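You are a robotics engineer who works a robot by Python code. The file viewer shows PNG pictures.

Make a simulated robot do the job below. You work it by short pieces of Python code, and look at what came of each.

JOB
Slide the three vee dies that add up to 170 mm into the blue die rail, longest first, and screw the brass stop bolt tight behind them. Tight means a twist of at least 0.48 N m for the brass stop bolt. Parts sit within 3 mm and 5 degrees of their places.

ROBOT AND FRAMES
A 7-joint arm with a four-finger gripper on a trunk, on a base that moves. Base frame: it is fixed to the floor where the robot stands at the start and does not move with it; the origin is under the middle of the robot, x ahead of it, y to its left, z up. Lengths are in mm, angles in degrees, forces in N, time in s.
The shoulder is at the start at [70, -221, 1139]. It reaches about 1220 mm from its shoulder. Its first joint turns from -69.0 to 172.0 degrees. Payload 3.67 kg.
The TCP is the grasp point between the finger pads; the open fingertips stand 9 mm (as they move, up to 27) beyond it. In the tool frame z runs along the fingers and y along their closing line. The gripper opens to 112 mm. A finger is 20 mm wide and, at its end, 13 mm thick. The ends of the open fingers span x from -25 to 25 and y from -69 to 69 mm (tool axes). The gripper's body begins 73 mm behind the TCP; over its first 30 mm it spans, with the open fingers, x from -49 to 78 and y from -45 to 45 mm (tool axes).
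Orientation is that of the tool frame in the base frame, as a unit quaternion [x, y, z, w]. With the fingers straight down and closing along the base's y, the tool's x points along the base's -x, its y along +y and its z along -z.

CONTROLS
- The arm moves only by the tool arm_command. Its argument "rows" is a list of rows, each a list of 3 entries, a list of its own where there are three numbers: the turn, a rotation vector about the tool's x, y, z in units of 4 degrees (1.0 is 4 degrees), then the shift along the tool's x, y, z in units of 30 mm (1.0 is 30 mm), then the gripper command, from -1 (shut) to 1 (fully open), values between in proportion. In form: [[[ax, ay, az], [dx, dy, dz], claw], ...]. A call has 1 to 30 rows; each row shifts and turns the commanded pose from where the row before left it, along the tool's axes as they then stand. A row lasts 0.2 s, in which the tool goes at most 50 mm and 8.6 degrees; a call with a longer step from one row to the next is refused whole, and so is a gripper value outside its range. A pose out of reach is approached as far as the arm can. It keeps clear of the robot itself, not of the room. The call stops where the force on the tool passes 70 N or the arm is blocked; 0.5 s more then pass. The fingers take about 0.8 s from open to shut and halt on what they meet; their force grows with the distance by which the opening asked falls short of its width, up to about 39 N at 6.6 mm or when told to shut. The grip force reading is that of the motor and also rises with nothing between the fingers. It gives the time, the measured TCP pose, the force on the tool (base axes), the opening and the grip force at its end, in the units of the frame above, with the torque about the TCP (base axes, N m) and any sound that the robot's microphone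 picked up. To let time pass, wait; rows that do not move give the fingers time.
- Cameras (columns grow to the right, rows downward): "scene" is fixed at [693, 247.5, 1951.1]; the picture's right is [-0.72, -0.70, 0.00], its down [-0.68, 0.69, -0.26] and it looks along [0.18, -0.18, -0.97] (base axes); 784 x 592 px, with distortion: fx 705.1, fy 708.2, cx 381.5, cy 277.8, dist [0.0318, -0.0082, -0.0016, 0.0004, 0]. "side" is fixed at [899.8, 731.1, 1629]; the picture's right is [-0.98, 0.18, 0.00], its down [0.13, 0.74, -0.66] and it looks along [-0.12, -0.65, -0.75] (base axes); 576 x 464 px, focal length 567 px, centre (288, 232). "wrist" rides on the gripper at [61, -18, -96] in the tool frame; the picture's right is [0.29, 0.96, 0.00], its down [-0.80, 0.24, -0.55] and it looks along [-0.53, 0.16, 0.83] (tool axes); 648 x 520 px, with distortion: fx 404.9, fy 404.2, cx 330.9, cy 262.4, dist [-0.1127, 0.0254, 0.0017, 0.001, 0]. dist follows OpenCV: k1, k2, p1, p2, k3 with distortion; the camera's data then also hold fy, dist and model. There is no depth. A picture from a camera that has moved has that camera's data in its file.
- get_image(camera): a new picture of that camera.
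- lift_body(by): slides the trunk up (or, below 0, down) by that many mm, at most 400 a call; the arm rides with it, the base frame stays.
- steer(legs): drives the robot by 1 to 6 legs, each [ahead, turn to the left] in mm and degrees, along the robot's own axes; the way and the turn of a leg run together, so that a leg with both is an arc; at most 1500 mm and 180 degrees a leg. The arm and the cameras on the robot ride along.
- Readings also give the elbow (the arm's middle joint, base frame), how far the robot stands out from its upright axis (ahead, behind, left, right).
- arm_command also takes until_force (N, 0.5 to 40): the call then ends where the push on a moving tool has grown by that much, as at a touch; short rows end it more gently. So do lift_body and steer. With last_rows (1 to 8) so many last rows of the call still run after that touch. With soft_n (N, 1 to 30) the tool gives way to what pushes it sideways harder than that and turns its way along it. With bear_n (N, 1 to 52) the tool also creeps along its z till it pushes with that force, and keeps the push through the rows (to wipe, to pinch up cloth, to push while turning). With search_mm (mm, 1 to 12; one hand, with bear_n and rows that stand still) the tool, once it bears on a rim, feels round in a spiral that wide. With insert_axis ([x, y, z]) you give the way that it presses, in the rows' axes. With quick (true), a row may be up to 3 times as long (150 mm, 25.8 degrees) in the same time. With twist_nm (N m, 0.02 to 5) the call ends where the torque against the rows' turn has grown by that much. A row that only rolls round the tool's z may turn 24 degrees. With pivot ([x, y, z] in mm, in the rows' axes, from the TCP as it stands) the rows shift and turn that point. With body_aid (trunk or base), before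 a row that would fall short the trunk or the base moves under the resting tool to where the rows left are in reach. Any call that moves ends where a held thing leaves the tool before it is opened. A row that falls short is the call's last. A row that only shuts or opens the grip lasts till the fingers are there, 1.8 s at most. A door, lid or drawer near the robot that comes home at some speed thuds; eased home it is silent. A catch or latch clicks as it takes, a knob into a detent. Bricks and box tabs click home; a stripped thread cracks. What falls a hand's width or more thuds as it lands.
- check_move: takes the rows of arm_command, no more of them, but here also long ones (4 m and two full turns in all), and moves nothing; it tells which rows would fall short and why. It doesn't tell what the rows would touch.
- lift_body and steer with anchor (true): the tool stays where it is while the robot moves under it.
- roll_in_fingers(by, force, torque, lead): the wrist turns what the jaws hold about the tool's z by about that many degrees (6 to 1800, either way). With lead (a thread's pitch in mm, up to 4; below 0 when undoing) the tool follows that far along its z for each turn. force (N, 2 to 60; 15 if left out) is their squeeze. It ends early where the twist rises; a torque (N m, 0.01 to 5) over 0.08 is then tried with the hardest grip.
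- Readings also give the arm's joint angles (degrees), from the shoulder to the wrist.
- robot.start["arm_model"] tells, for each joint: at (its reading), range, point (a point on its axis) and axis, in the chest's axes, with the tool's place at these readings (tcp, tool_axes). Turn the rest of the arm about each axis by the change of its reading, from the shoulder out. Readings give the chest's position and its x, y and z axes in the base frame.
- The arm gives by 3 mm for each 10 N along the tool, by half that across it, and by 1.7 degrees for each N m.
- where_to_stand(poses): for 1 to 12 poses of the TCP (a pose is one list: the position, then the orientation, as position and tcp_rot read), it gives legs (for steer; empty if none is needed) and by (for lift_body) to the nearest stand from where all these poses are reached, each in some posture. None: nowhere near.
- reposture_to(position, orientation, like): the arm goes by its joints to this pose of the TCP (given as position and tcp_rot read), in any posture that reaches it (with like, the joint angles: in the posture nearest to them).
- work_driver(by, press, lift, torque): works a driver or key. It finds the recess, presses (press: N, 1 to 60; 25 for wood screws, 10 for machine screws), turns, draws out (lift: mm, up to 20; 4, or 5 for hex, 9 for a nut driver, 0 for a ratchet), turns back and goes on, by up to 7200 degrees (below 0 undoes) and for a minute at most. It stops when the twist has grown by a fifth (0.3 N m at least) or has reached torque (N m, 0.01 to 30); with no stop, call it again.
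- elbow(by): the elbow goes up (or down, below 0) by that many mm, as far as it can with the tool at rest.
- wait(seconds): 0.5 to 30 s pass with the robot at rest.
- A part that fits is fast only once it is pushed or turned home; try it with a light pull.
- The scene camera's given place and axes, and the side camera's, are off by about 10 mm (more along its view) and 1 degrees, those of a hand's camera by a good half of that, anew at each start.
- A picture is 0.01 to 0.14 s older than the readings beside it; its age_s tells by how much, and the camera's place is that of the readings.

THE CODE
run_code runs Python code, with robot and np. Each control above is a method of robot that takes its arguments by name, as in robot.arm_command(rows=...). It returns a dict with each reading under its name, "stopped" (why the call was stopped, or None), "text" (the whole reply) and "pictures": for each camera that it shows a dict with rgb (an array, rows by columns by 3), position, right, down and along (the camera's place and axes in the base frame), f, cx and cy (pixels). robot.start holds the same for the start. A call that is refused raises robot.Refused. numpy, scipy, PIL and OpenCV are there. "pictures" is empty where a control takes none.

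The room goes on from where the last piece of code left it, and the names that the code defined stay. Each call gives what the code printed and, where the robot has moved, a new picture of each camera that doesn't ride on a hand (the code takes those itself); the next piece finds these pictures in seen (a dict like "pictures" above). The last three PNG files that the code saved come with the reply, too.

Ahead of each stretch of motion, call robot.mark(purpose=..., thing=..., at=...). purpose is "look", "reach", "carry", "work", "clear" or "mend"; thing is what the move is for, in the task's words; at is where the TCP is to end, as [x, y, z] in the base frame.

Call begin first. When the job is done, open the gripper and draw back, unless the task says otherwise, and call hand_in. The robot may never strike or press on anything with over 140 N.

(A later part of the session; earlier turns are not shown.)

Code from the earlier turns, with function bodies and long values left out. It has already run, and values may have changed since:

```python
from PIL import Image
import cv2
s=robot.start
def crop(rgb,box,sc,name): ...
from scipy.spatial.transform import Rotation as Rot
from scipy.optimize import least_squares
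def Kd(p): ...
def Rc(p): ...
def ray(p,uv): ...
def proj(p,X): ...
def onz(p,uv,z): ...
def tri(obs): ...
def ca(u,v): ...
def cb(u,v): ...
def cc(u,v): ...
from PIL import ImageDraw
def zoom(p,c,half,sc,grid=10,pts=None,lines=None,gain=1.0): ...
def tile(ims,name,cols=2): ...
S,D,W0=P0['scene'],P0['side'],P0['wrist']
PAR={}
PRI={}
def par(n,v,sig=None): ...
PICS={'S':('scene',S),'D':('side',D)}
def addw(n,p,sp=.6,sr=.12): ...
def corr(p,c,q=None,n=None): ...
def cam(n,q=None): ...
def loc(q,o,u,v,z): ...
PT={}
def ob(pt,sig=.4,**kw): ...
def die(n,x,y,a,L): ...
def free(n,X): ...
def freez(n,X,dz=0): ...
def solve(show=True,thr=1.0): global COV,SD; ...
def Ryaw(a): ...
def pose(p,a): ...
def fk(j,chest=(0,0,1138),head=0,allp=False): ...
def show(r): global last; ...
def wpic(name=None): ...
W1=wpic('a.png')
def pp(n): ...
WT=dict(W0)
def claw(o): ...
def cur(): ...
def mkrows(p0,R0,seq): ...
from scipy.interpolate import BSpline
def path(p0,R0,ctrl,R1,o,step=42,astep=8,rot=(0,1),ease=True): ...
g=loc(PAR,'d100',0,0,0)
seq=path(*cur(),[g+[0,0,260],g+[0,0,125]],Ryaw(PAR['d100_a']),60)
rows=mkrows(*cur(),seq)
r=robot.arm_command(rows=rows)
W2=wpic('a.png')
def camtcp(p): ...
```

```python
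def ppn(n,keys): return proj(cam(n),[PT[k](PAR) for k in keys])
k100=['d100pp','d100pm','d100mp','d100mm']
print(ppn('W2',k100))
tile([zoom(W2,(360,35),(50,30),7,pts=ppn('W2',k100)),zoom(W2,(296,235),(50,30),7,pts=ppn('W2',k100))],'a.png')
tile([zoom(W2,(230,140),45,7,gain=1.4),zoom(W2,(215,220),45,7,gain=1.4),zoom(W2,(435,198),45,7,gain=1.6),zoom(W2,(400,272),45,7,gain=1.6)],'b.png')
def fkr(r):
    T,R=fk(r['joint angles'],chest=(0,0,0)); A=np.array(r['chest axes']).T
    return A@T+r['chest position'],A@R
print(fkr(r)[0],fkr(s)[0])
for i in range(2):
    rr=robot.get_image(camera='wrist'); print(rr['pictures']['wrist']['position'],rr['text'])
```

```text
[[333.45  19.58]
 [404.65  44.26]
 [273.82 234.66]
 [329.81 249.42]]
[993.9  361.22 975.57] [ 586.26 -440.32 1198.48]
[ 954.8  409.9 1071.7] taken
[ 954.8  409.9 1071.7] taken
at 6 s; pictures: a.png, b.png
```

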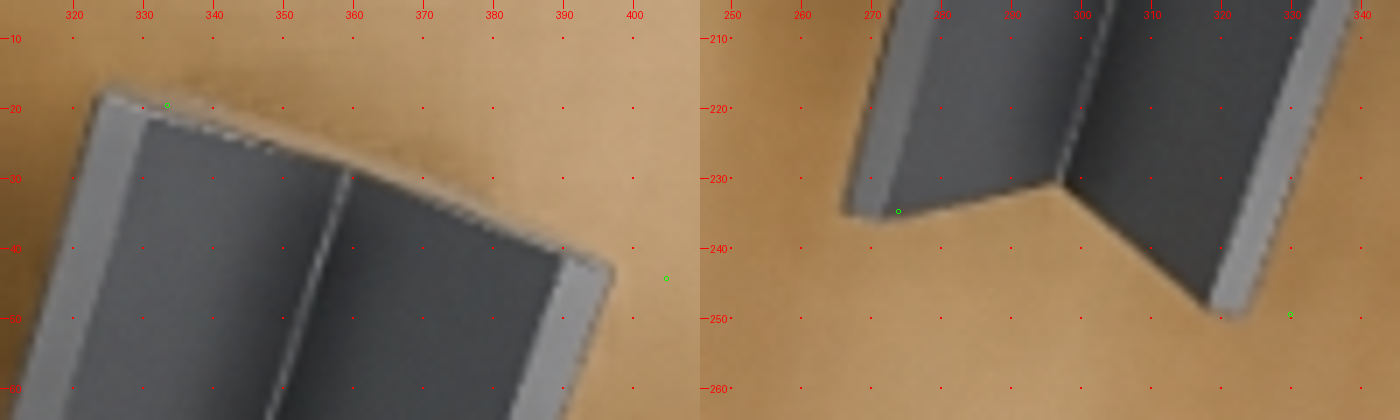

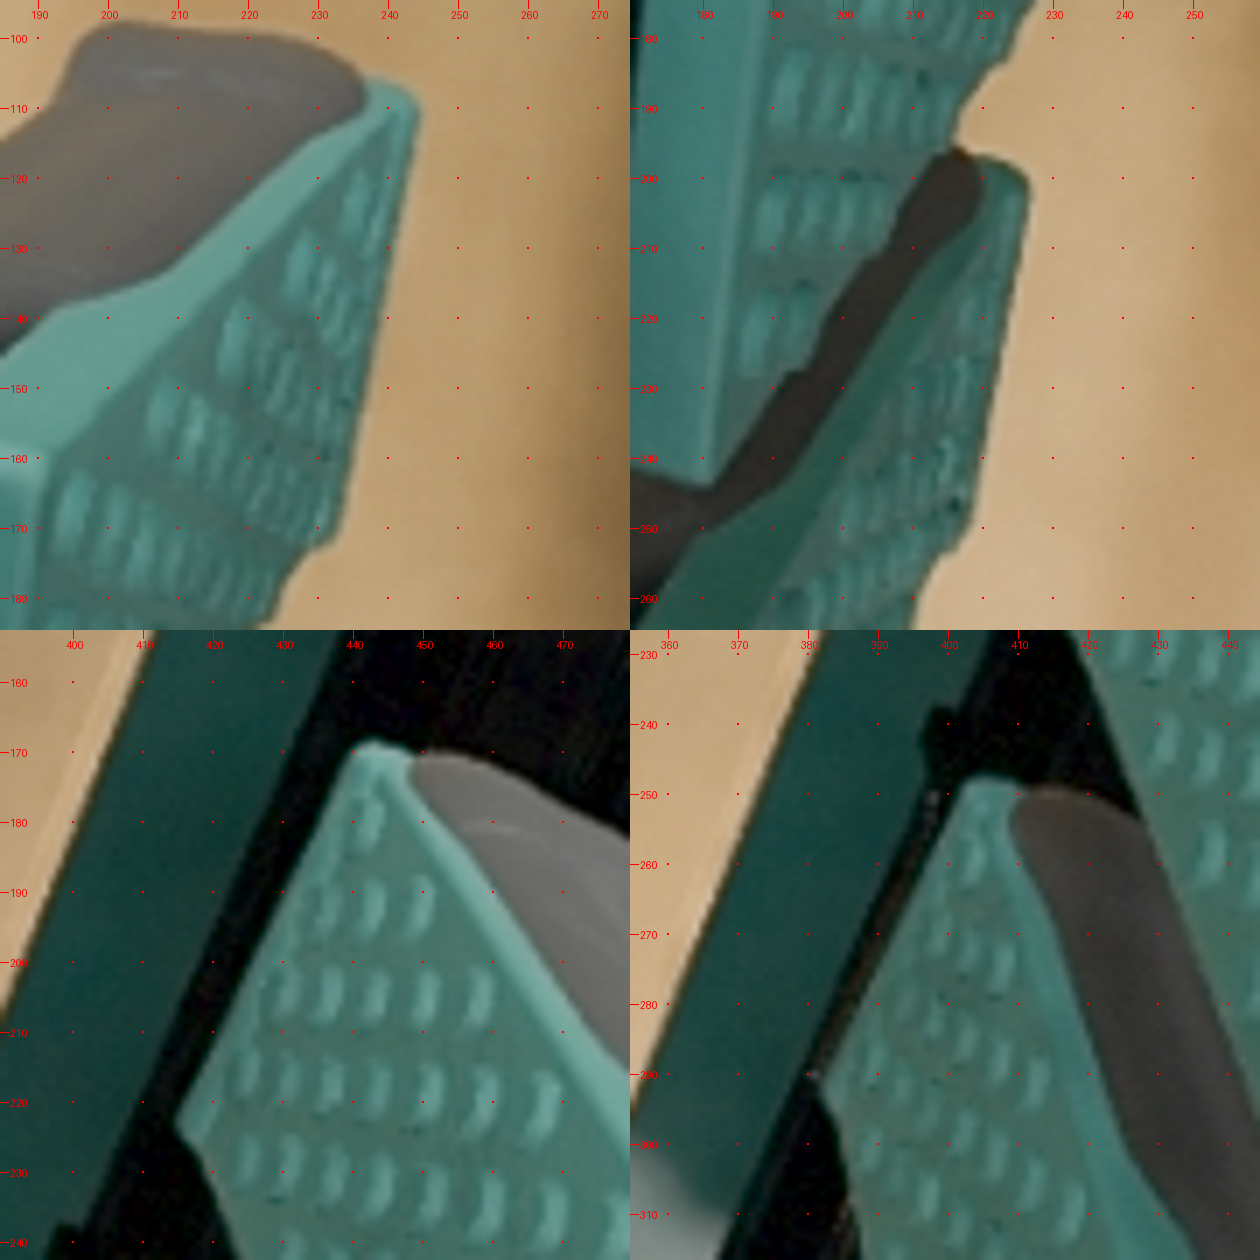

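```python
def refine(p,r):
    R=Rot.from_quat(r['tcp_rot']).as_matrix()
    if 'pos0' not in p: p['pos0']=np.array(p['position'])
    T=(p['pos0']-R@WT['position']+np.array(r['position'])+fkr(r)[0])/3
    p['tcp']=T;p['rot']=np.array(r['tcp_rot']);p['position']=T+R@WT['position']
refine(W0,s);refine(W2,last)
refine(W1,{'position':[844.7,80.4,1197.8],'tcp_rot':[-0.341,0.94,0,-0.002],'joint angles':[167.9,-0.2,-26.3,110.8,6.5,-58.5,-29.1],'chest position':[111.2,40,1138.8],'chest axes':[[0.7671,0.6416,-0.0007],[-0.6416,0.7671,0.0003],[0.0007,0.0002,1.0]]})
for k,v in dict(d100pp=(323.8,17.8),d100pm=(397.6,43.0),d100mp=(265.6,235),d100mm=(323.6,250.5)).items(): ob(k,W2=v,sig=.6)
par('fy2',30.4,.6);par('fz2',22,10)
for nm,xk,sx,sy,uv in [('fa2','fx1',1,-1,(245.2,108)),('fb2','fx0',1,-1,(232.6,172)),('fc2','fx0',-1,-1,(227.2,199.3)),('fd2','fx1',-1,-1,(217.6,251.5)),('fe2','fx1',1,1,(440.5,167.7)),('ff2','fx0',1,1,(414,223)),('fg2','fx0',-1,1,(402.6,246.6)),('fh2','fx1',-1,1,(381,292))]:
    PT[nm]=lambda q,xk=xk,sx=sx,sy=sy:np.array([sx*q[xk],sy*q['fy2'],q['fz2']]); ob(nm,T=uv,sig=1.)
PRI['d100_L']=(100,.2);PRI['d45_L']=(45,.2);PRI['d25_L']=(25,.2);PRI['d35_L']=(35,.2)
solve()
print(W2['tcp'])
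```

```text
rms px 0.26
   d25pp D [ 0.88 -0.57]
   fd2 T [ 0.77 -1.02]
scene_t0=6.15±3.8; scene_r0=-0.73±0.2; scene_t1=-4.44±3.4; scene_r1=0.36±0.2; scene_t2=7.79±1.9; scene_r2=0.51±0.1; side_t0=0.67±2.1; side_r0=-0.13±0.1; side_t1=3.63±1.8; side_r1=0.08±0.1; side_t2=-4.19±1.7; side_r2=-0.17±0.1; wr_t0=3.78±0.3; wr_r0=-0.27±0.1; wr_t1=1.64±0.5; wr_r1=-0.28±0.1; wr_t2=4.58±1.0; wr_r2=-0.61±0.1; zt=849.82±1.3; rail_x=767.22±0.8; rail_y=119.73±0.6; rail_a=111.84±0.1; La=118.58±0.4; Wp=63.42±0.3; hp=11.17±0.7; Ls=182.08±0.5; Le=203.57±0.5; hr=47.14±0.7; ub1=-84.19±0.4; ub2=157.90±0.5; vb=41.92±0.2; hb=10.14±0.7; ul=11.70±0.4; hl=24.75±0.8; Wd=29.48±0.2; Hd=45.03±0.3; Wf=23.85±0.4; d100_x=992.49±0.7; d100_y=362.44±0.7; d100_a=110.49±0.2; d100_L=99.99±0.2; d45_x=1089.25±1.0; d45_y=-114.41±0.9; d45_a=69.35±0.3; d45_L=44.92±0.2; d25_x=831.92±0.9; d25_y=-72.75±0.8; d25_a=89.11±0.8; d25_L=25.00±0.2; d35_x=963.97±0.7; d35_y=166.99±0.6; d35_a=116.71±0.4; d35_L=34.85±0.2; t1_x=1273.00±1.9; t1_y=-203.38±1.7; t2_x=810.11±1.5; t2_y=-388.67±1.4; bolt_x=957.63±0.9; bolt_y=-64.31±0.8; bolt_z=937.01±1.6; keyhole_x=933.48±0.9; keyhole_y=-3.32±0.7; keyhole_z=903.68±1.9; fx1=25.25±0.2; fx0=4.96±0.1; fy=56.44±0.4; fz=8.73±0.7; fy2=30.29±0.2; fz2=24.61±0.8
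[993.93 360.69 975.3 ]
at 6 s; pictures: none, as the robot has not moved
```

```python
def yz(R):
    R=R.as_matrix() if isinstance(R,Rot) else R
    return round(float(np.degrees(np.arctan2(R[1,0],R[0,0]))),2),np.degrees(R[:2,2]).round(2)
print('fk',yz(fkr(last)[1]),'cam',yz(Rc(W2).T@Rc(WT)))
def wpic(name=None):
    global EST
    p=robot.get_image(camera='wrist')['pictures']['wrist']; refine(p,last)
    EST=(p['tcp'],Rot.from_matrix([Rc(p).T@Rc(WT),fkr(last)[1]]).mean())
    if name: Image.fromarray(p['rgb']).resize((1296,1040),Image.BICUBIC).save(name)
    print('  est',EST[0],yz(EST[1]))
    return p
wpic()
g=loc(PAR,'d100',0,0,46.5);Rg=Ryaw(PAR['d100_a'])
seq=path(*EST,[g+[0,0,40],g],Rg,60,step=28)+[(g,Rg,0)]
r=robot.arm_command(rows=mkrows(*EST,seq));show(r);print(g)
W3=wpic('a.png')
```

```text
fk (110.54, array([0.16, 0.1 ])) cam (110.57, array([0.13, 0.31]))
  est [993.93 360.69 975.3 ] (110.56, array([0.14, 0.21]))
t 7.7 stop: None | p [994.5, 362.3, 897.3] yaw 110.52 z [-0.03  0.16] F [-1.0, -0.9, 0.6] T [-0.01, 0.02, 0.09] open 30.0 gf 38.3 {"joints allow a turn about the tool's z of": [100.0, -310.0]}
[992.49 362.44 896.32]
  est [993.67 362.24 897.41] (110.5, array([0.1, 0.2]))
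at 8 s; pictures: scene, side, a.png
```

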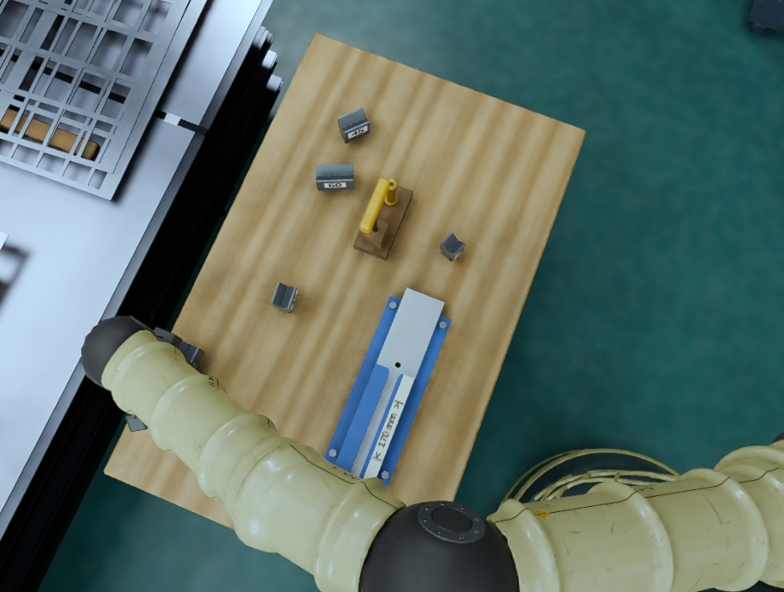

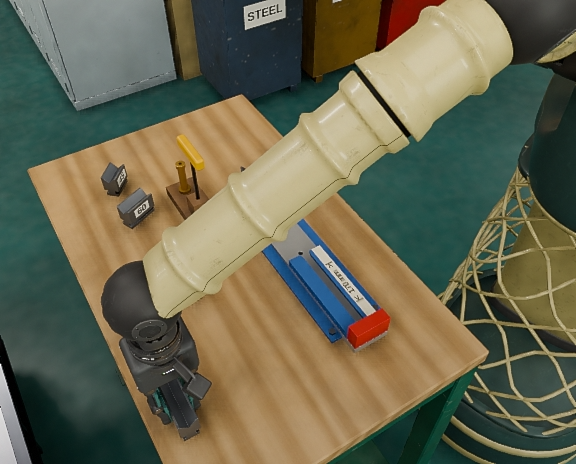

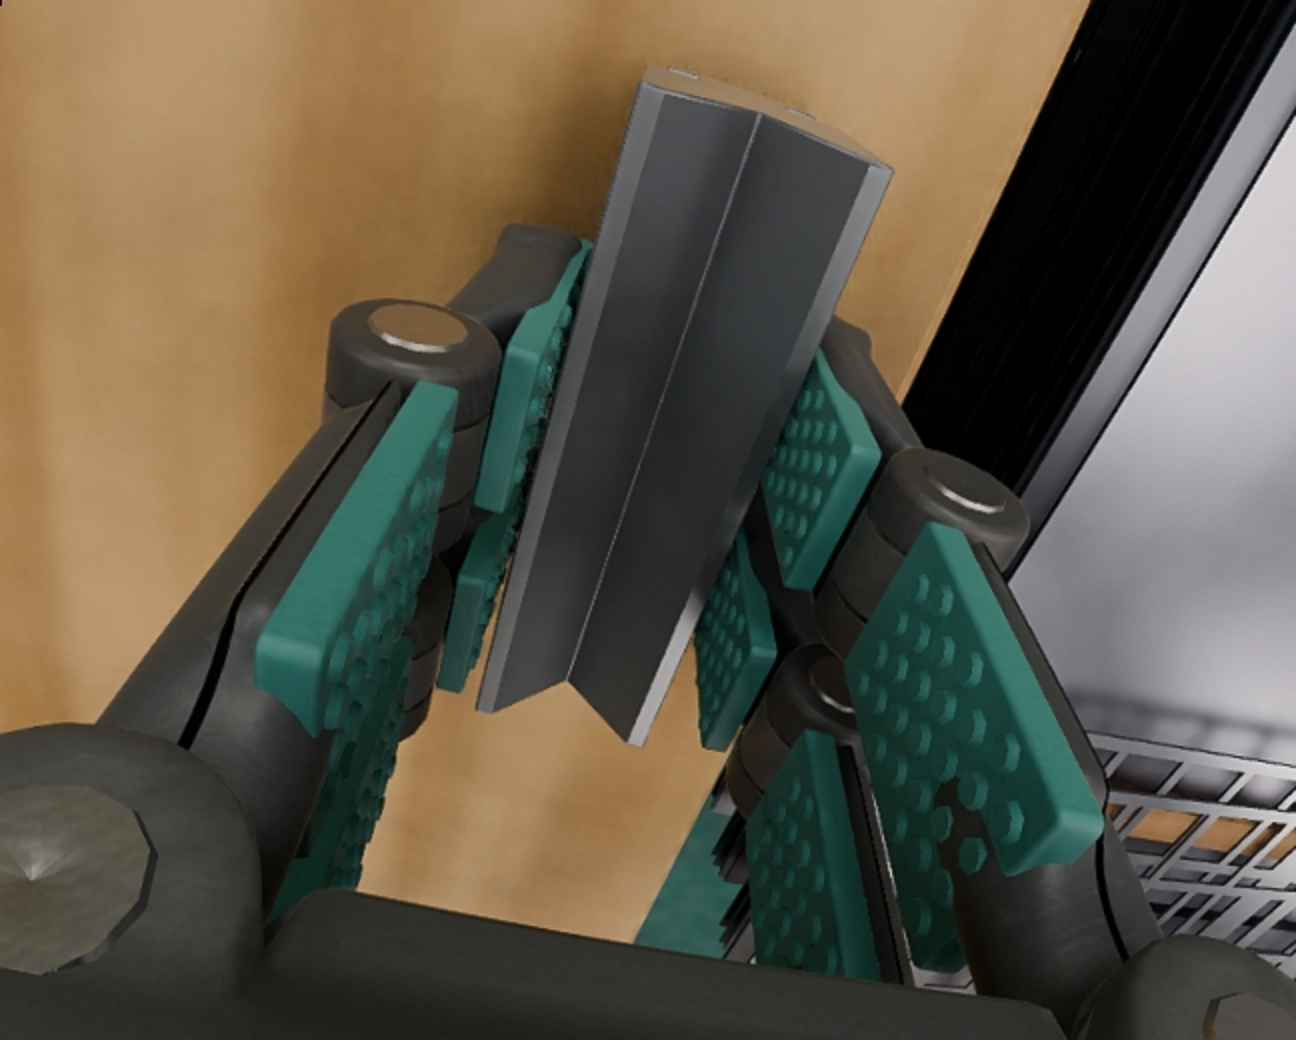

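```python
def railp(u,v,z): return loc(PAR,'rail',u,v,z)
def torail(p):
    a=np.radians(PAR['rail_a']);d=np.array(p)-railp(0,0,0)
    return np.array([d[0]*np.cos(a)+d[1]*np.sin(a),-d[0]*np.sin(a)+d[1]*np.cos(a),d[2]])
def Frail(r): return torail(railp(0,0,0)+np.array(r['contact_force']))
zg=EST[0][2]-PAR['zt']
t=railp(-50,0,PAR['hp']+zg+12);Rr=Ryaw(PAR['rail_a'])
robot.mark(purpose='carry',thing='100 mm vee die',at=[float(v) for v in railp(-50,0,PAR['hp']+zg)])
seq=path(*EST,[EST[0]+[0,0,40],EST[0]+[0,0,85],t+[0,0,70],t+[0,0,25],t],Rr,0,step=38,rot=(.2,.8))
r=robot.arm_command(rows=mkrows(*EST,seq));show(r);print(t,r['joint angles'],r['chest position'])
W4=wpic('a.png');addw('W4',W4,.45);print(torail(EST[0]))
```

```text
t 11.6 stop: None | p [785.7, 76.1, 920.0] yaw 111.76 z [-0.16 -0.44] F [0.9, -0.2, -8.3] T [-0.02, 0.0, 0.02] open 30.0 gf 38.6 {"joints allow a turn about the tool's z of": [70.0, -320.0]}
[785.82  73.32 920.59] [146.8, -2.2, -26.0, 127.9, 35.2, -27.0, 54.7] [112.5, 39.2, 1139.1]
  est [786.28  75.68 920.14] (111.74, array([-0.16, -0.44]))
[-47.98  -1.3   70.32]
at 12 s; pictures: scene, side, a.png
```

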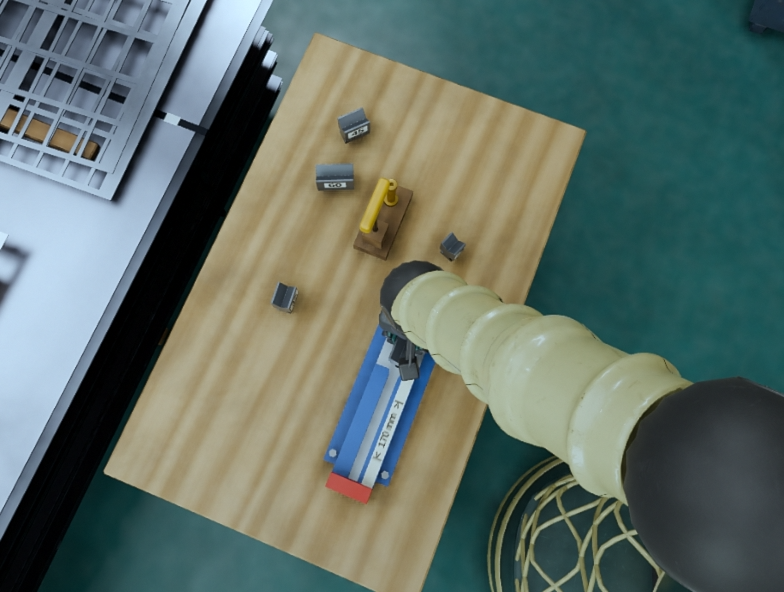

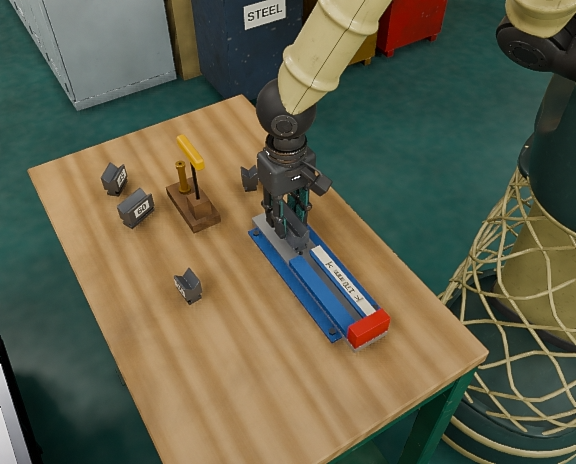

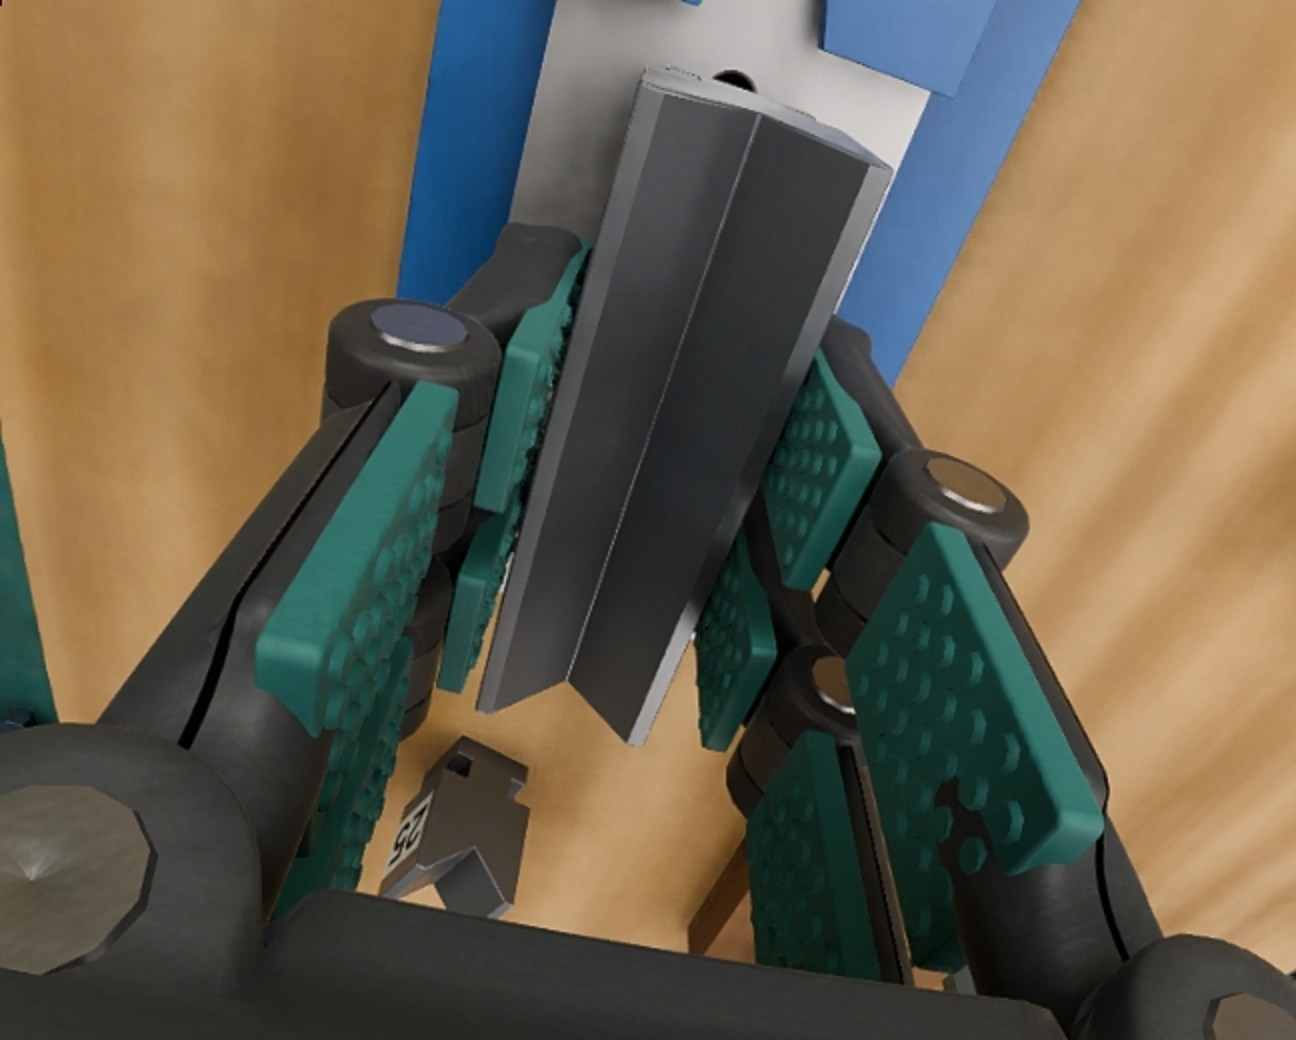

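```python
def ln(n,A,B,k=20): return proj(cam(n),np.linspace(A,B,k))
q=PAR
L4=[ln('W4',railp(-110,sg*q['Wp']/2,q['hp']),railp(12,sg*q['Wp']/2,q['hp'])) for sg in(-1,0,1)]
ks=['hole','lipA','lipB']
tile([zoom(W4,(370,60),(125,60),5.6,pts=ppn('W4',ks),lines=L4)],'a.png',1)
k25=[k for k in PT if k.startswith('d25')]
tile([zoom(W4,(250,405),(80,65),8,pts=ppn('W4',k25),gain=1.5)],'b.png',1)
print(dict(zip(k25,ppn('W4',k25))))
```

```text
{'d25pp': array([208.19, 429.29]), 'd25ppb': array([230.96, 365.5 ]), 'd25pm': array([255.87, 450.67]), 'd25pmb': array([263.59, 382.65]), 'd25mp': array([186.49, 448.07]), 'd25mpb': array([210.84, 385.19]), 'd25mm': array([232.31, 467.58]), 'd25mmb': array([242.47, 400.97])}
at 12 s; pictures: a.png, b.png
```

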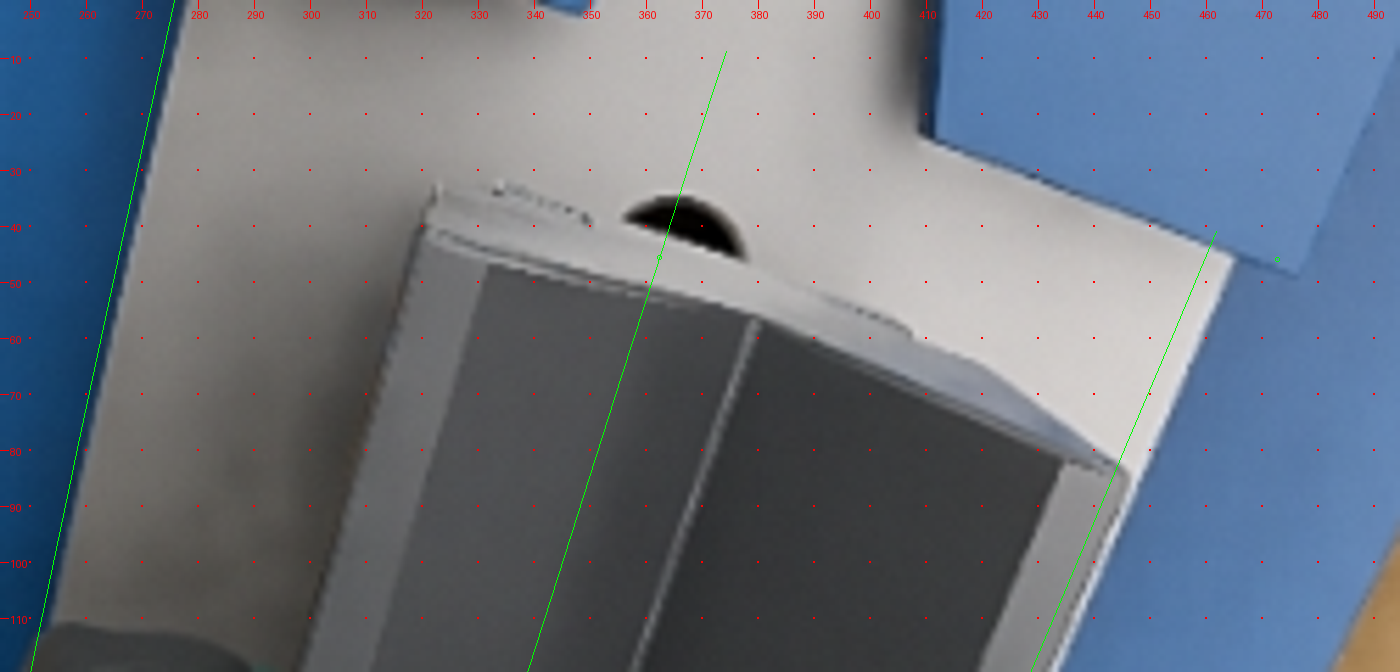

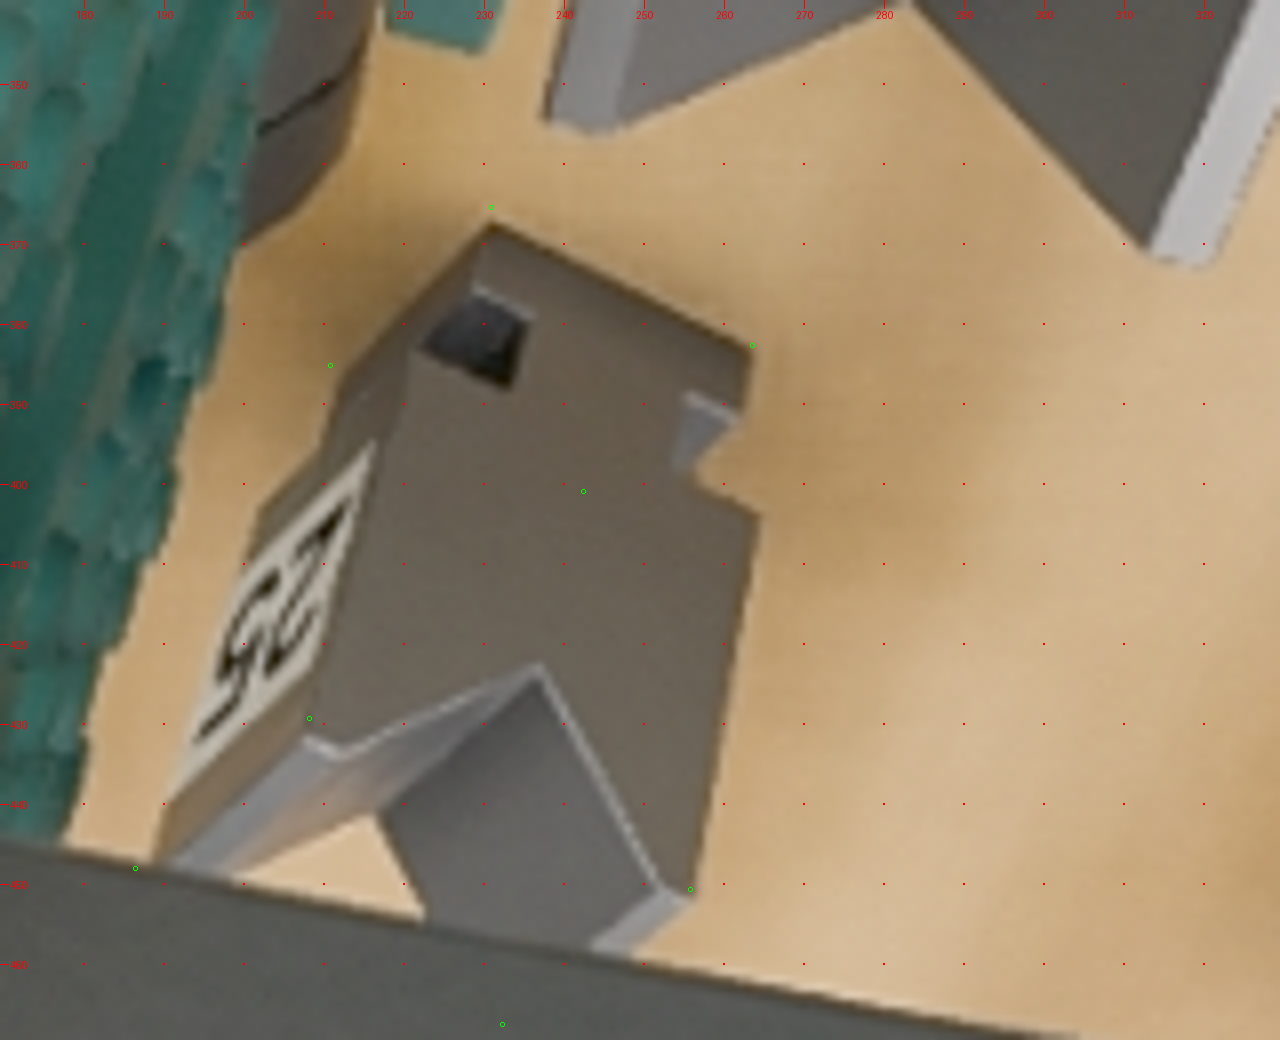

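```python
ob('hole',W4=(365.8,45.3),sig=.7);ob('lipA',W4=(476.5,48.6),sig=.6)
PT['lipAb']=lambda q:loc(q,'rail',q['ul'],-q['Wp']/2,q['hp']);ob('lipAb',W4=(464.8,45.6),sig=.6)
def edgept(n,pic,uv,sg,u0):
    par(n+'_u',u0);PT[n]=lambda q:loc(q,'rail',q[n+'_u'],sg*q['Wp']/2,q['hp']);ob(n,sig=.6,**{pic:uv})
edgept('W4e1','W4',(277.6,0),1,5);edgept('W4e2','W4',(254,110),1,-45);edgept('W4e3','W4',(433.3,118.5),-1,-20)
for k,v in dict(d25pp=(207.2,431.3),d25ppb=(231.2,367.1),d25pm=(256.3,452.2),d25pmb=(263.9,383.2),d25mpb=(212,387.5)).items(): ob(k,W4=v,sig=.6)
PRI['Wd']=(30,.3)
solve()
def inhand(L,obs,x0=(0,0,47)):
    c=cam('T');W=PAR['Wd'];H=PAR['Hd']
    M={'pp':(L/2,-W/2,-H),'pm':(L/2,W/2,-H),'mp':(-L/2,-W/2,-H),'mm':(-L/2,W/2,-H),'ppb':(L/2,-12,0),'pmb':(L/2,12,0),'pps':(L/2,-W/2,-15),'pms':(L/2,W/2,-15)}
    X=np.array([M[k] for k in obs]);U=np.array(list(obs.values()))
    f=lambda x:np.r_[(proj(c,Rot.from_rotvec(np.radians(x[3:])).apply(X)+x[:3])-U).ravel(),x[3:]/1.]
    r=least_squares(f,np.r_[x0,0,0,0]);print('in hand',r.x,'res',r.fun);return r.x
ih=inhand(100,dict(pp=(320.3,41),pm=(446.4,84.6),mp=(237.3,354.8),mm=(321.2,372.8)))
def tcp_of(n):
    c=cam(n);ct=cam('T');R=Rc(c).T@Rc(ct);return c['position']-R@ct['position'],R
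T,R=tcp_of('W4');print(torail(T),yz(R),torail(EST[0]))
for uv,z in [((411.6,24.8),PAR['hl']),((349.3,2.6),PAR['hl']),((408.5,23.5),PAR['hp']+8)]: print(torail(onz(cam('W4'),uv,PAR['zt']+z)))
for uv in [(424,80.5),(431.5,83),(437,63),(441,70),(538.5,175.5),(549.5,165)]: print(torail(onz(cam('W1'),uv,PAR['zt']+PAR['hl'])))
# end-face profile of die 25
a=np.radians(PAR['d25_a']);n=np.array([np.cos(a),np.sin(a),0]);c0=loc(PAR,'d25',12.5,0,0)
for uv in [(228.6,375.3),(236,379),(233.2,388),(221.2,383),(255.2,388.5),(262,391.5),(253.4,398),(264.8,403.6),(236.8,422.5)]:
    o,rr=ray(cam('W4'),uv);X=o+rr*((c0-o)@n)/(rr@n)-c0;print(round(X@np.array([-n[1],n[0],0]),1),round(X[2],1),end=' | ')
```

```text
rms px 0.28
   d25pp D [ 1.02 -0.67]
   fa T [-0.39 -0.94]
   fd2 T [ 0.77 -1.06]
   lipAb W4 [ 0.06 -1.08]
scene_t0=5.20±3.7; scene_r0=-0.76±0.2; scene_t1=-5.34±3.4; scene_r1=0.38±0.2; scene_t2=8.16±1.8; scene_r2=0.51±0.1; side_t0=-0.75±2.0; side_r0=-0.10±0.1; side_t1=3.93±1.7; side_r1=0.13±0.1; side_t2=-3.97±1.7; side_r2=-0.20±0.1; wr_t0=3.74±0.3; wr_r0=-0.31±0.1; wr_t1=1.55±0.5; wr_r1=-0.26±0.1; wr_t2=4.72±0.9; wr_r2=-0.63±0.1; zt=850.37±1.1; rail_x=767.60±0.5; rail_y=120.23±0.5; rail_a=111.82±0.1; La=118.70±0.4; Wp=63.50±0.2; hp=11.71±0.6; Ls=181.55±0.4; Le=203.04±0.4; hr=47.18±0.6; ub1=-84.44±0.4; ub2=157.39±0.4; vb=41.88±0.2; hb=10.29±0.7; ul=11.06±0.2; hl=25.10±0.7; Wd=29.57±0.1; Hd=45.07±0.3; Wf=23.59±0.3; d100_x=992.82±0.6; d100_y=362.40±0.6; d100_a=110.50±0.1; d100_L=99.94±0.2; d45_x=1089.32±0.8; d45_y=-114.03±0.8; d45_a=69.35±0.3; d45_L=44.90±0.2; d25_x=832.27±0.6; d25_y=-72.56±0.6; d25_a=90.23±0.6; d25_L=24.98±0.2; d35_x=964.27±0.5; d35_y=167.09±0.5; d35_a=116.70±0.4; d35_L=34.84±0.2; t1_x=1272.86±1.7; t1_y=-202.92±1.6; t2_x=810.33±1.3; t2_y=-388.32±1.3; bolt_x=957.88±0.7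; bolt_y=-64.00±0.7; bolt_z=937.50±1.5; keyhole_x=933.75±0.8; keyhole_y=-3.05±0.6; keyhole_z=904.28±1.9; fx1=25.22±0.2; fx0=4.95±0.1; fy=56.38±0.4; fz=8.73±0.7; fy2=30.25±0.2; fz2=24.57±0.8
in hand [-0.11  0.01 47.64  0.18 -0.13  0.11] res [-0.09 -0.07  0.07  0.01  0.54 -0.01 -0.51  0.1   0.18 -0.13  0.11]
[-48.11  -0.41  69.33] (111.76, array([-0.27, -0.38])) [-48.3   -0.77  69.77]
[ 10.91 -10.1   25.1 ]
[10.94  9.65 25.1 ]
[10.97 -9.92 19.71]
[11.52 -9.88 25.1 ]
[19.   -7.28 25.1 ]
[10.84  9.79 25.1 ]
[18.27  7.33 25.1 ]
[181.18  -7.67  25.1 ]
[181.53   8.03  25.1 ]
11.9 6.5 | 6.9 6.4 | 7.2 13.3 | 15.0 13.8 | -6.7 6.4 | -11.5 6.1 | -6.7 13.3 | -14.8 13.4 | 0.1 33.2 |
at 12 s; pictures: none, as the robot has not moved
```

```python
Rr=Ryaw(PAR['rail_a'])
t=railp(-46,-0.1,58.6)
seq=path(*EST,[t],Rr,0,step=4)
r=robot.arm_command(rows=mkrows(*EST,seq),until_force=8);show(r);print(Frail(r))
W5=wpic('a.png');print(torail(EST[0]))
```

```text
t 12.6 stop: None | p [785.2, 77.1, 910.6] yaw 111.76 z [ 0.28 -0.19] F [-0.4, -0.4, -8.9] T [0.01, -0.04, 0.01] open 30.0 gf 38.9 {"joints allow a turn about the tool's z of": [80.0, -320.0]}
[-0.22  0.52 -8.9 ]
  est [785.    77.16 910.84] (111.69, array([ 0.12, -0.05]))
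[-46.45  -0.14  60.47]
at 13 s; pictures: scene, side, a.png
```

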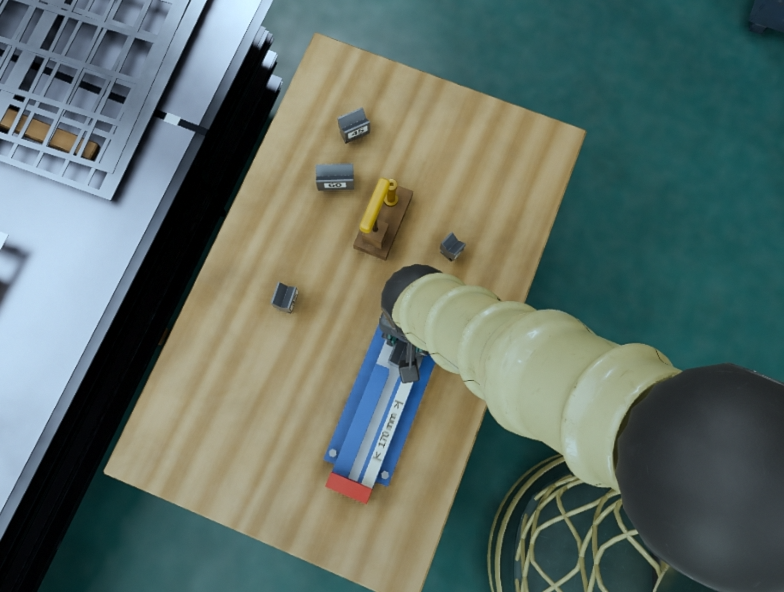

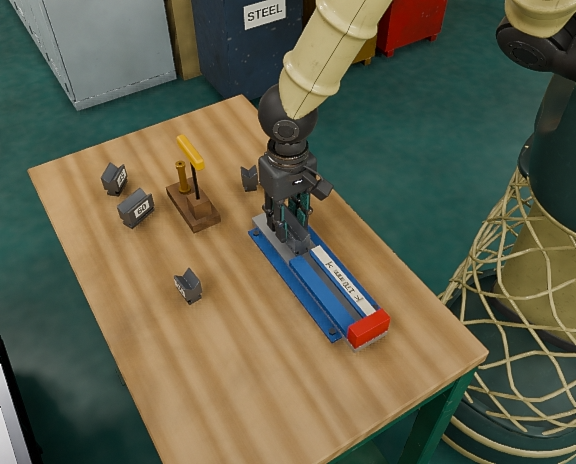

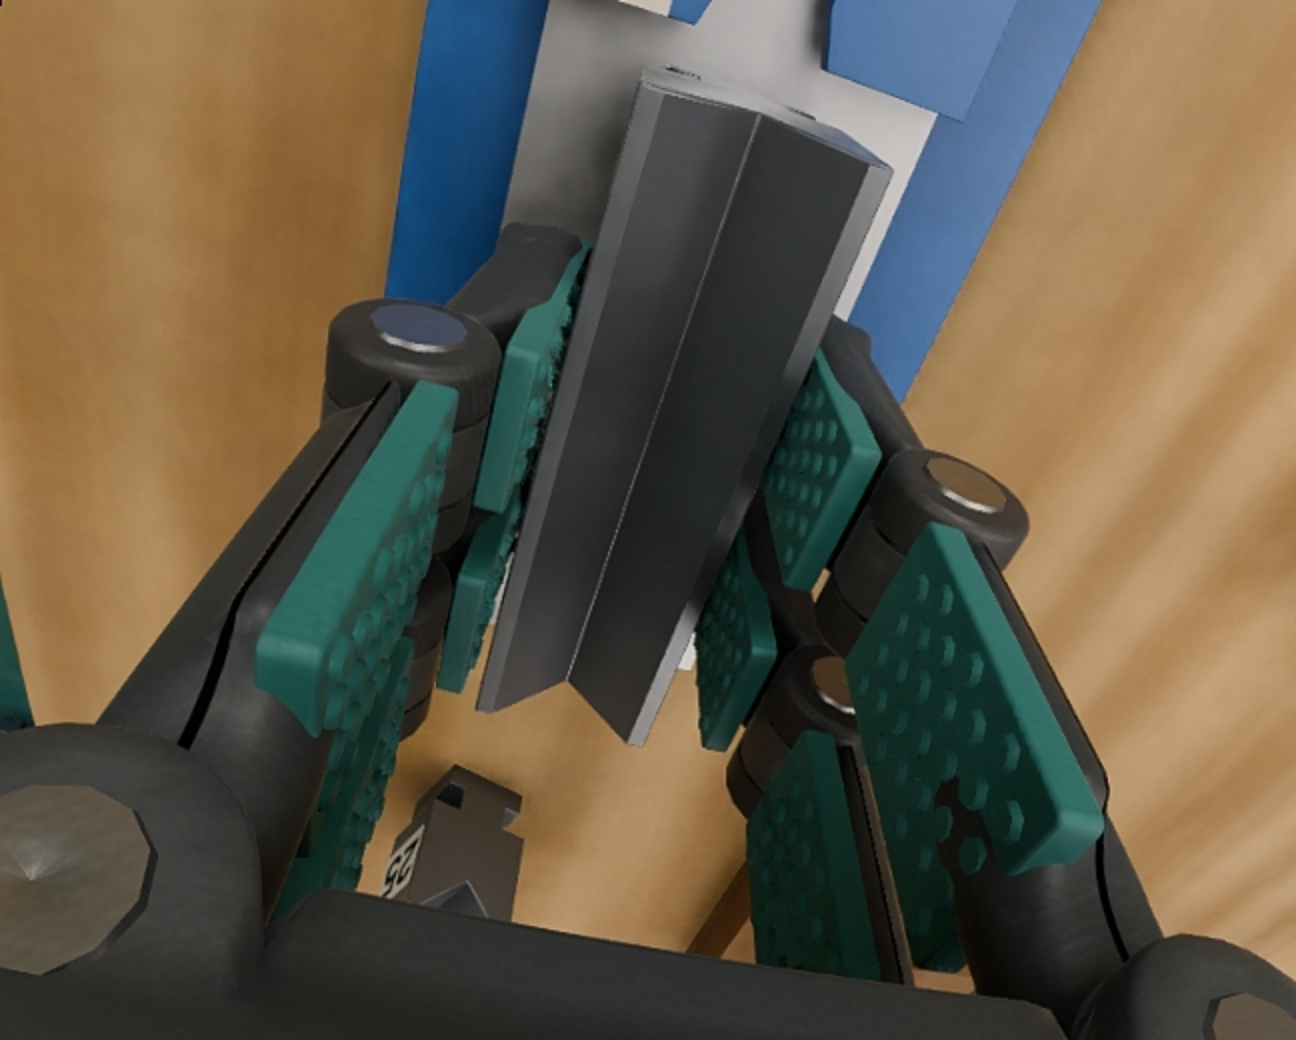

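```python
def rel(ds,o,**kw):
    # shifts in rail axes, orientation kept
    p,R=EST;seq=[]
    for d in ds:
        p=p+railp(*d)-railp(0,0,0);seq.append((p,R,o))
    r=robot.arm_command(rows=mkrows(*EST,seq),**kw);show(r);print('  Frail',Frail(r));return r
r=rel([(0,0,-1)]*3,0,until_force=6)
W6=wpic();print(torail(EST[0]))
```

```text
t 13.9 stop: stopped in row 3: the force on the tool changed by as much as was asked; the commanded pose now lies on the row's line, as far along as the tool got | p [783.4, 77.7, 908.4] yaw 111.76 z [ 0.25 -0.03] F [0.2, 0.6, -7.5] T [0.02, 0.02, 0.0] open 30.0 gf 38.5 {"joints allow a turn about the tool's z of": [80.0, -320.0], 'stopped in row 3': "the force on the tool changed by as much as was asked; the commanded pose now lies on the row's line, as far along as the tool got"}
  Frail [ 0.48 -0.41 -7.5 ]
  est [783.65  77.76 909.38] (111.78, array([0.12, 0.08]))
[-45.39   0.9   59.01]
at 14 s; pictures: scene, side
```

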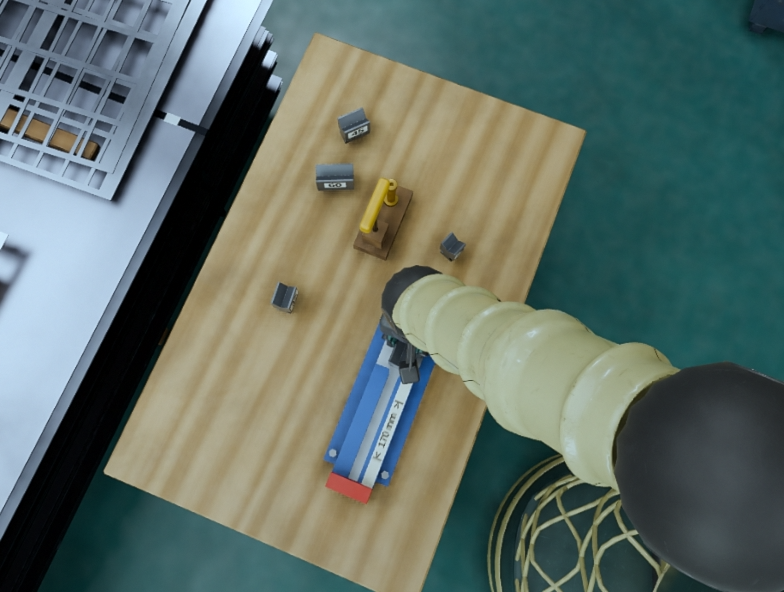

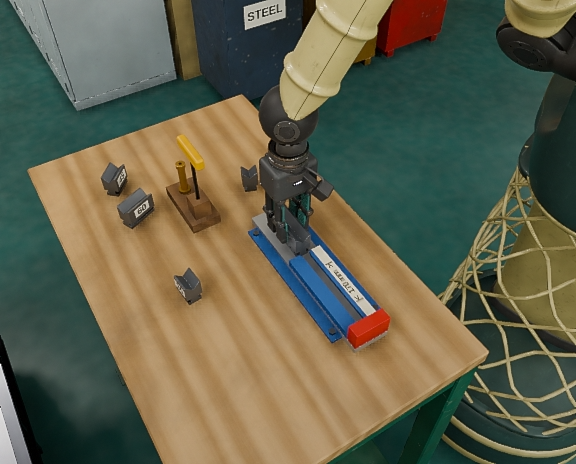

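```python
tile([zoom(W6,(385,45),(110,45),6)],'a.png',1)
def tool_on(uv,z): 
    return onz(cam('T'),uv,z)
def rect(p,z,xr,yr,sc,name=None,grid=5,gain=1):
    # view of the plane z (tool frame): up = tool +x, right = tool +y
    xs=np.arange(xr[1],xr[0],-1/sc);ys=np.arange(yr[0],yr[1],1/sc)
    Y,X=np.meshgrid(ys,xs);uv=proj(cam('T'),np.c_[X.ravel(),Y.ravel(),np.full(X.size,z)]).astype(np.float32)
    im=cv2.remap(p['rgb'],uv[:,0].reshape(X.shape),uv[:,1].reshape(X.shape),cv2.INTER_CUBIC)
    if gain!=1: im=(255*(im/255.)**(1/gain)).astype(np.uint8)
    im=Image.fromarray(im);d=ImageDraw.Draw(im)
    for x in range(int(np.ceil(xr[0]/grid))*grid,int(xr[1])+1,grid):
        d.text((0,(xr[1]-x)*sc-5),str(x),fill=(255,0,0))
        for y in range(int(np.ceil(yr[0]/grid))*grid,int(yr[1])+1,grid):
            a,b=(y-yr[0])*sc,(xr[1]-x)*sc;d.rectangle([a-1,b-1,a+1,b+1],fill=(0,255,0) if y==0 or x==0 else (255,0,0));d.text((a-6,0),str(y),fill=(255,0,0))
    if name: im.save(name)
    return im
rect(W6,47.6-13,(40,66),(-36,36),16,'b.png');
```

```text
at 14 s; pictures: a.png, b.png
```

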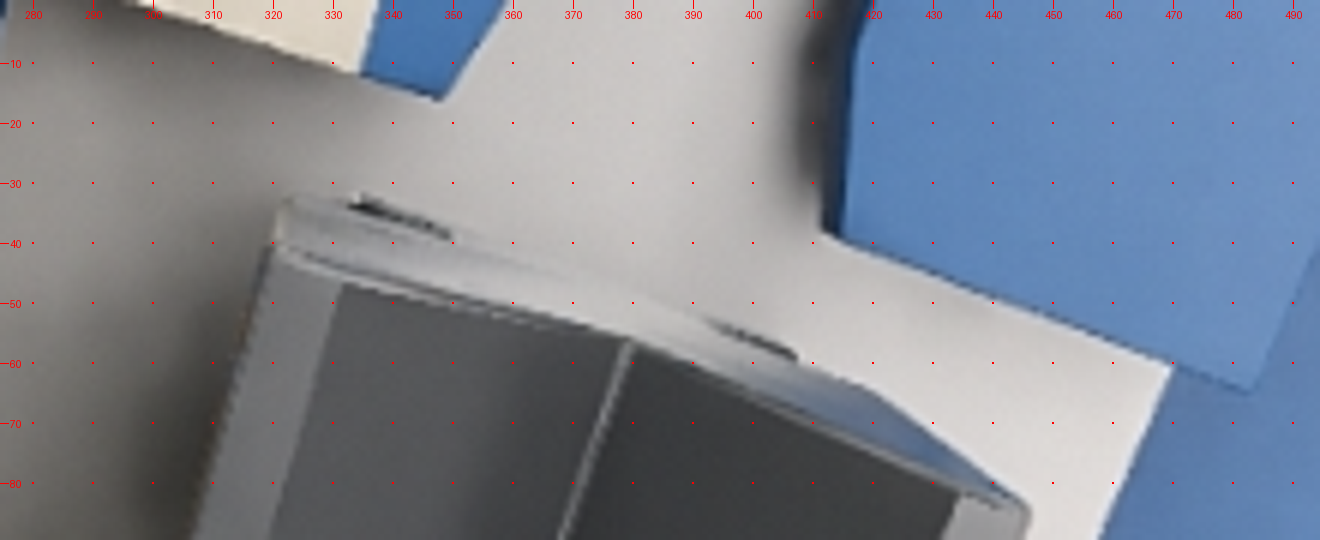

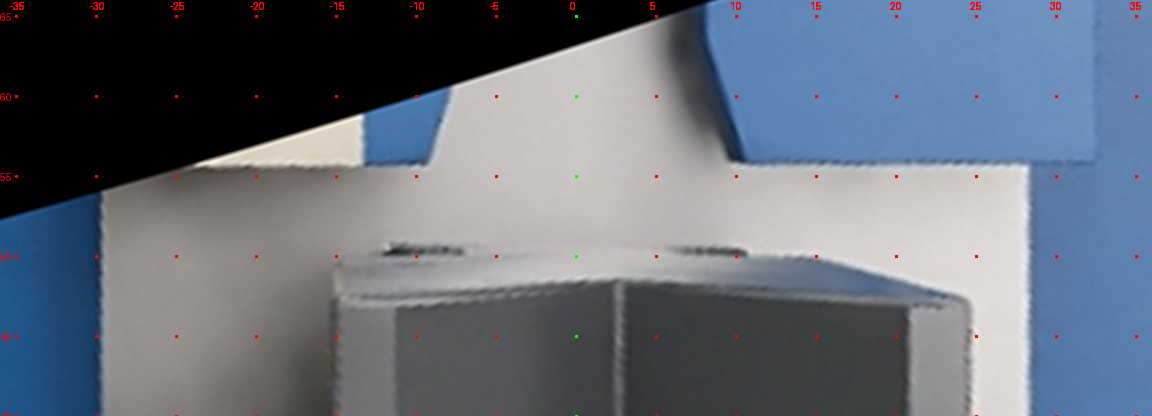

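```python
robot.mark(purpose='work',thing='100 mm vee die',at=[float(v) for v in railp(131.5,0,59)])
r=rel([(4,-.7,-1.0)]+[(10,0,0)]*17+[(3,0,0)]*3,0,until_force=14)
W7=wpic('a.png');print(torail(EST[0]),r['joint angles'])
```

```text
t 22.1 stop: stopped in row 21: the force on the tool changed by as much as was asked; the commanded pose now lies on the row's line, as far along as the tool got | p [718.6, 241.2, 909.4] yaw 111.76 z [ 0.35 -0.1 ] F [1.5, -4.7, -4.9] T [-0.21, -0.18, 0.2] open 30.0 gf 38.4 {"joints allow a turn about the tool's z of": [0.0, -340.0], 'stopped in row 21': "the force on the tool changed by as much as was asked; the commanded pose now lies on the row's line, as far along as the tool got"}
  Frail [-4.92  0.35 -4.9 ]
  est [718.18 241.47 909.69] (111.77, array([ 0.28, -0.09]))
[130.93   0.81  59.32] [146.5, -13.4, -9.8, 125.4, 37.5, -27.3, 72.9]
at 22 s; pictures: scene, side, a.png
```

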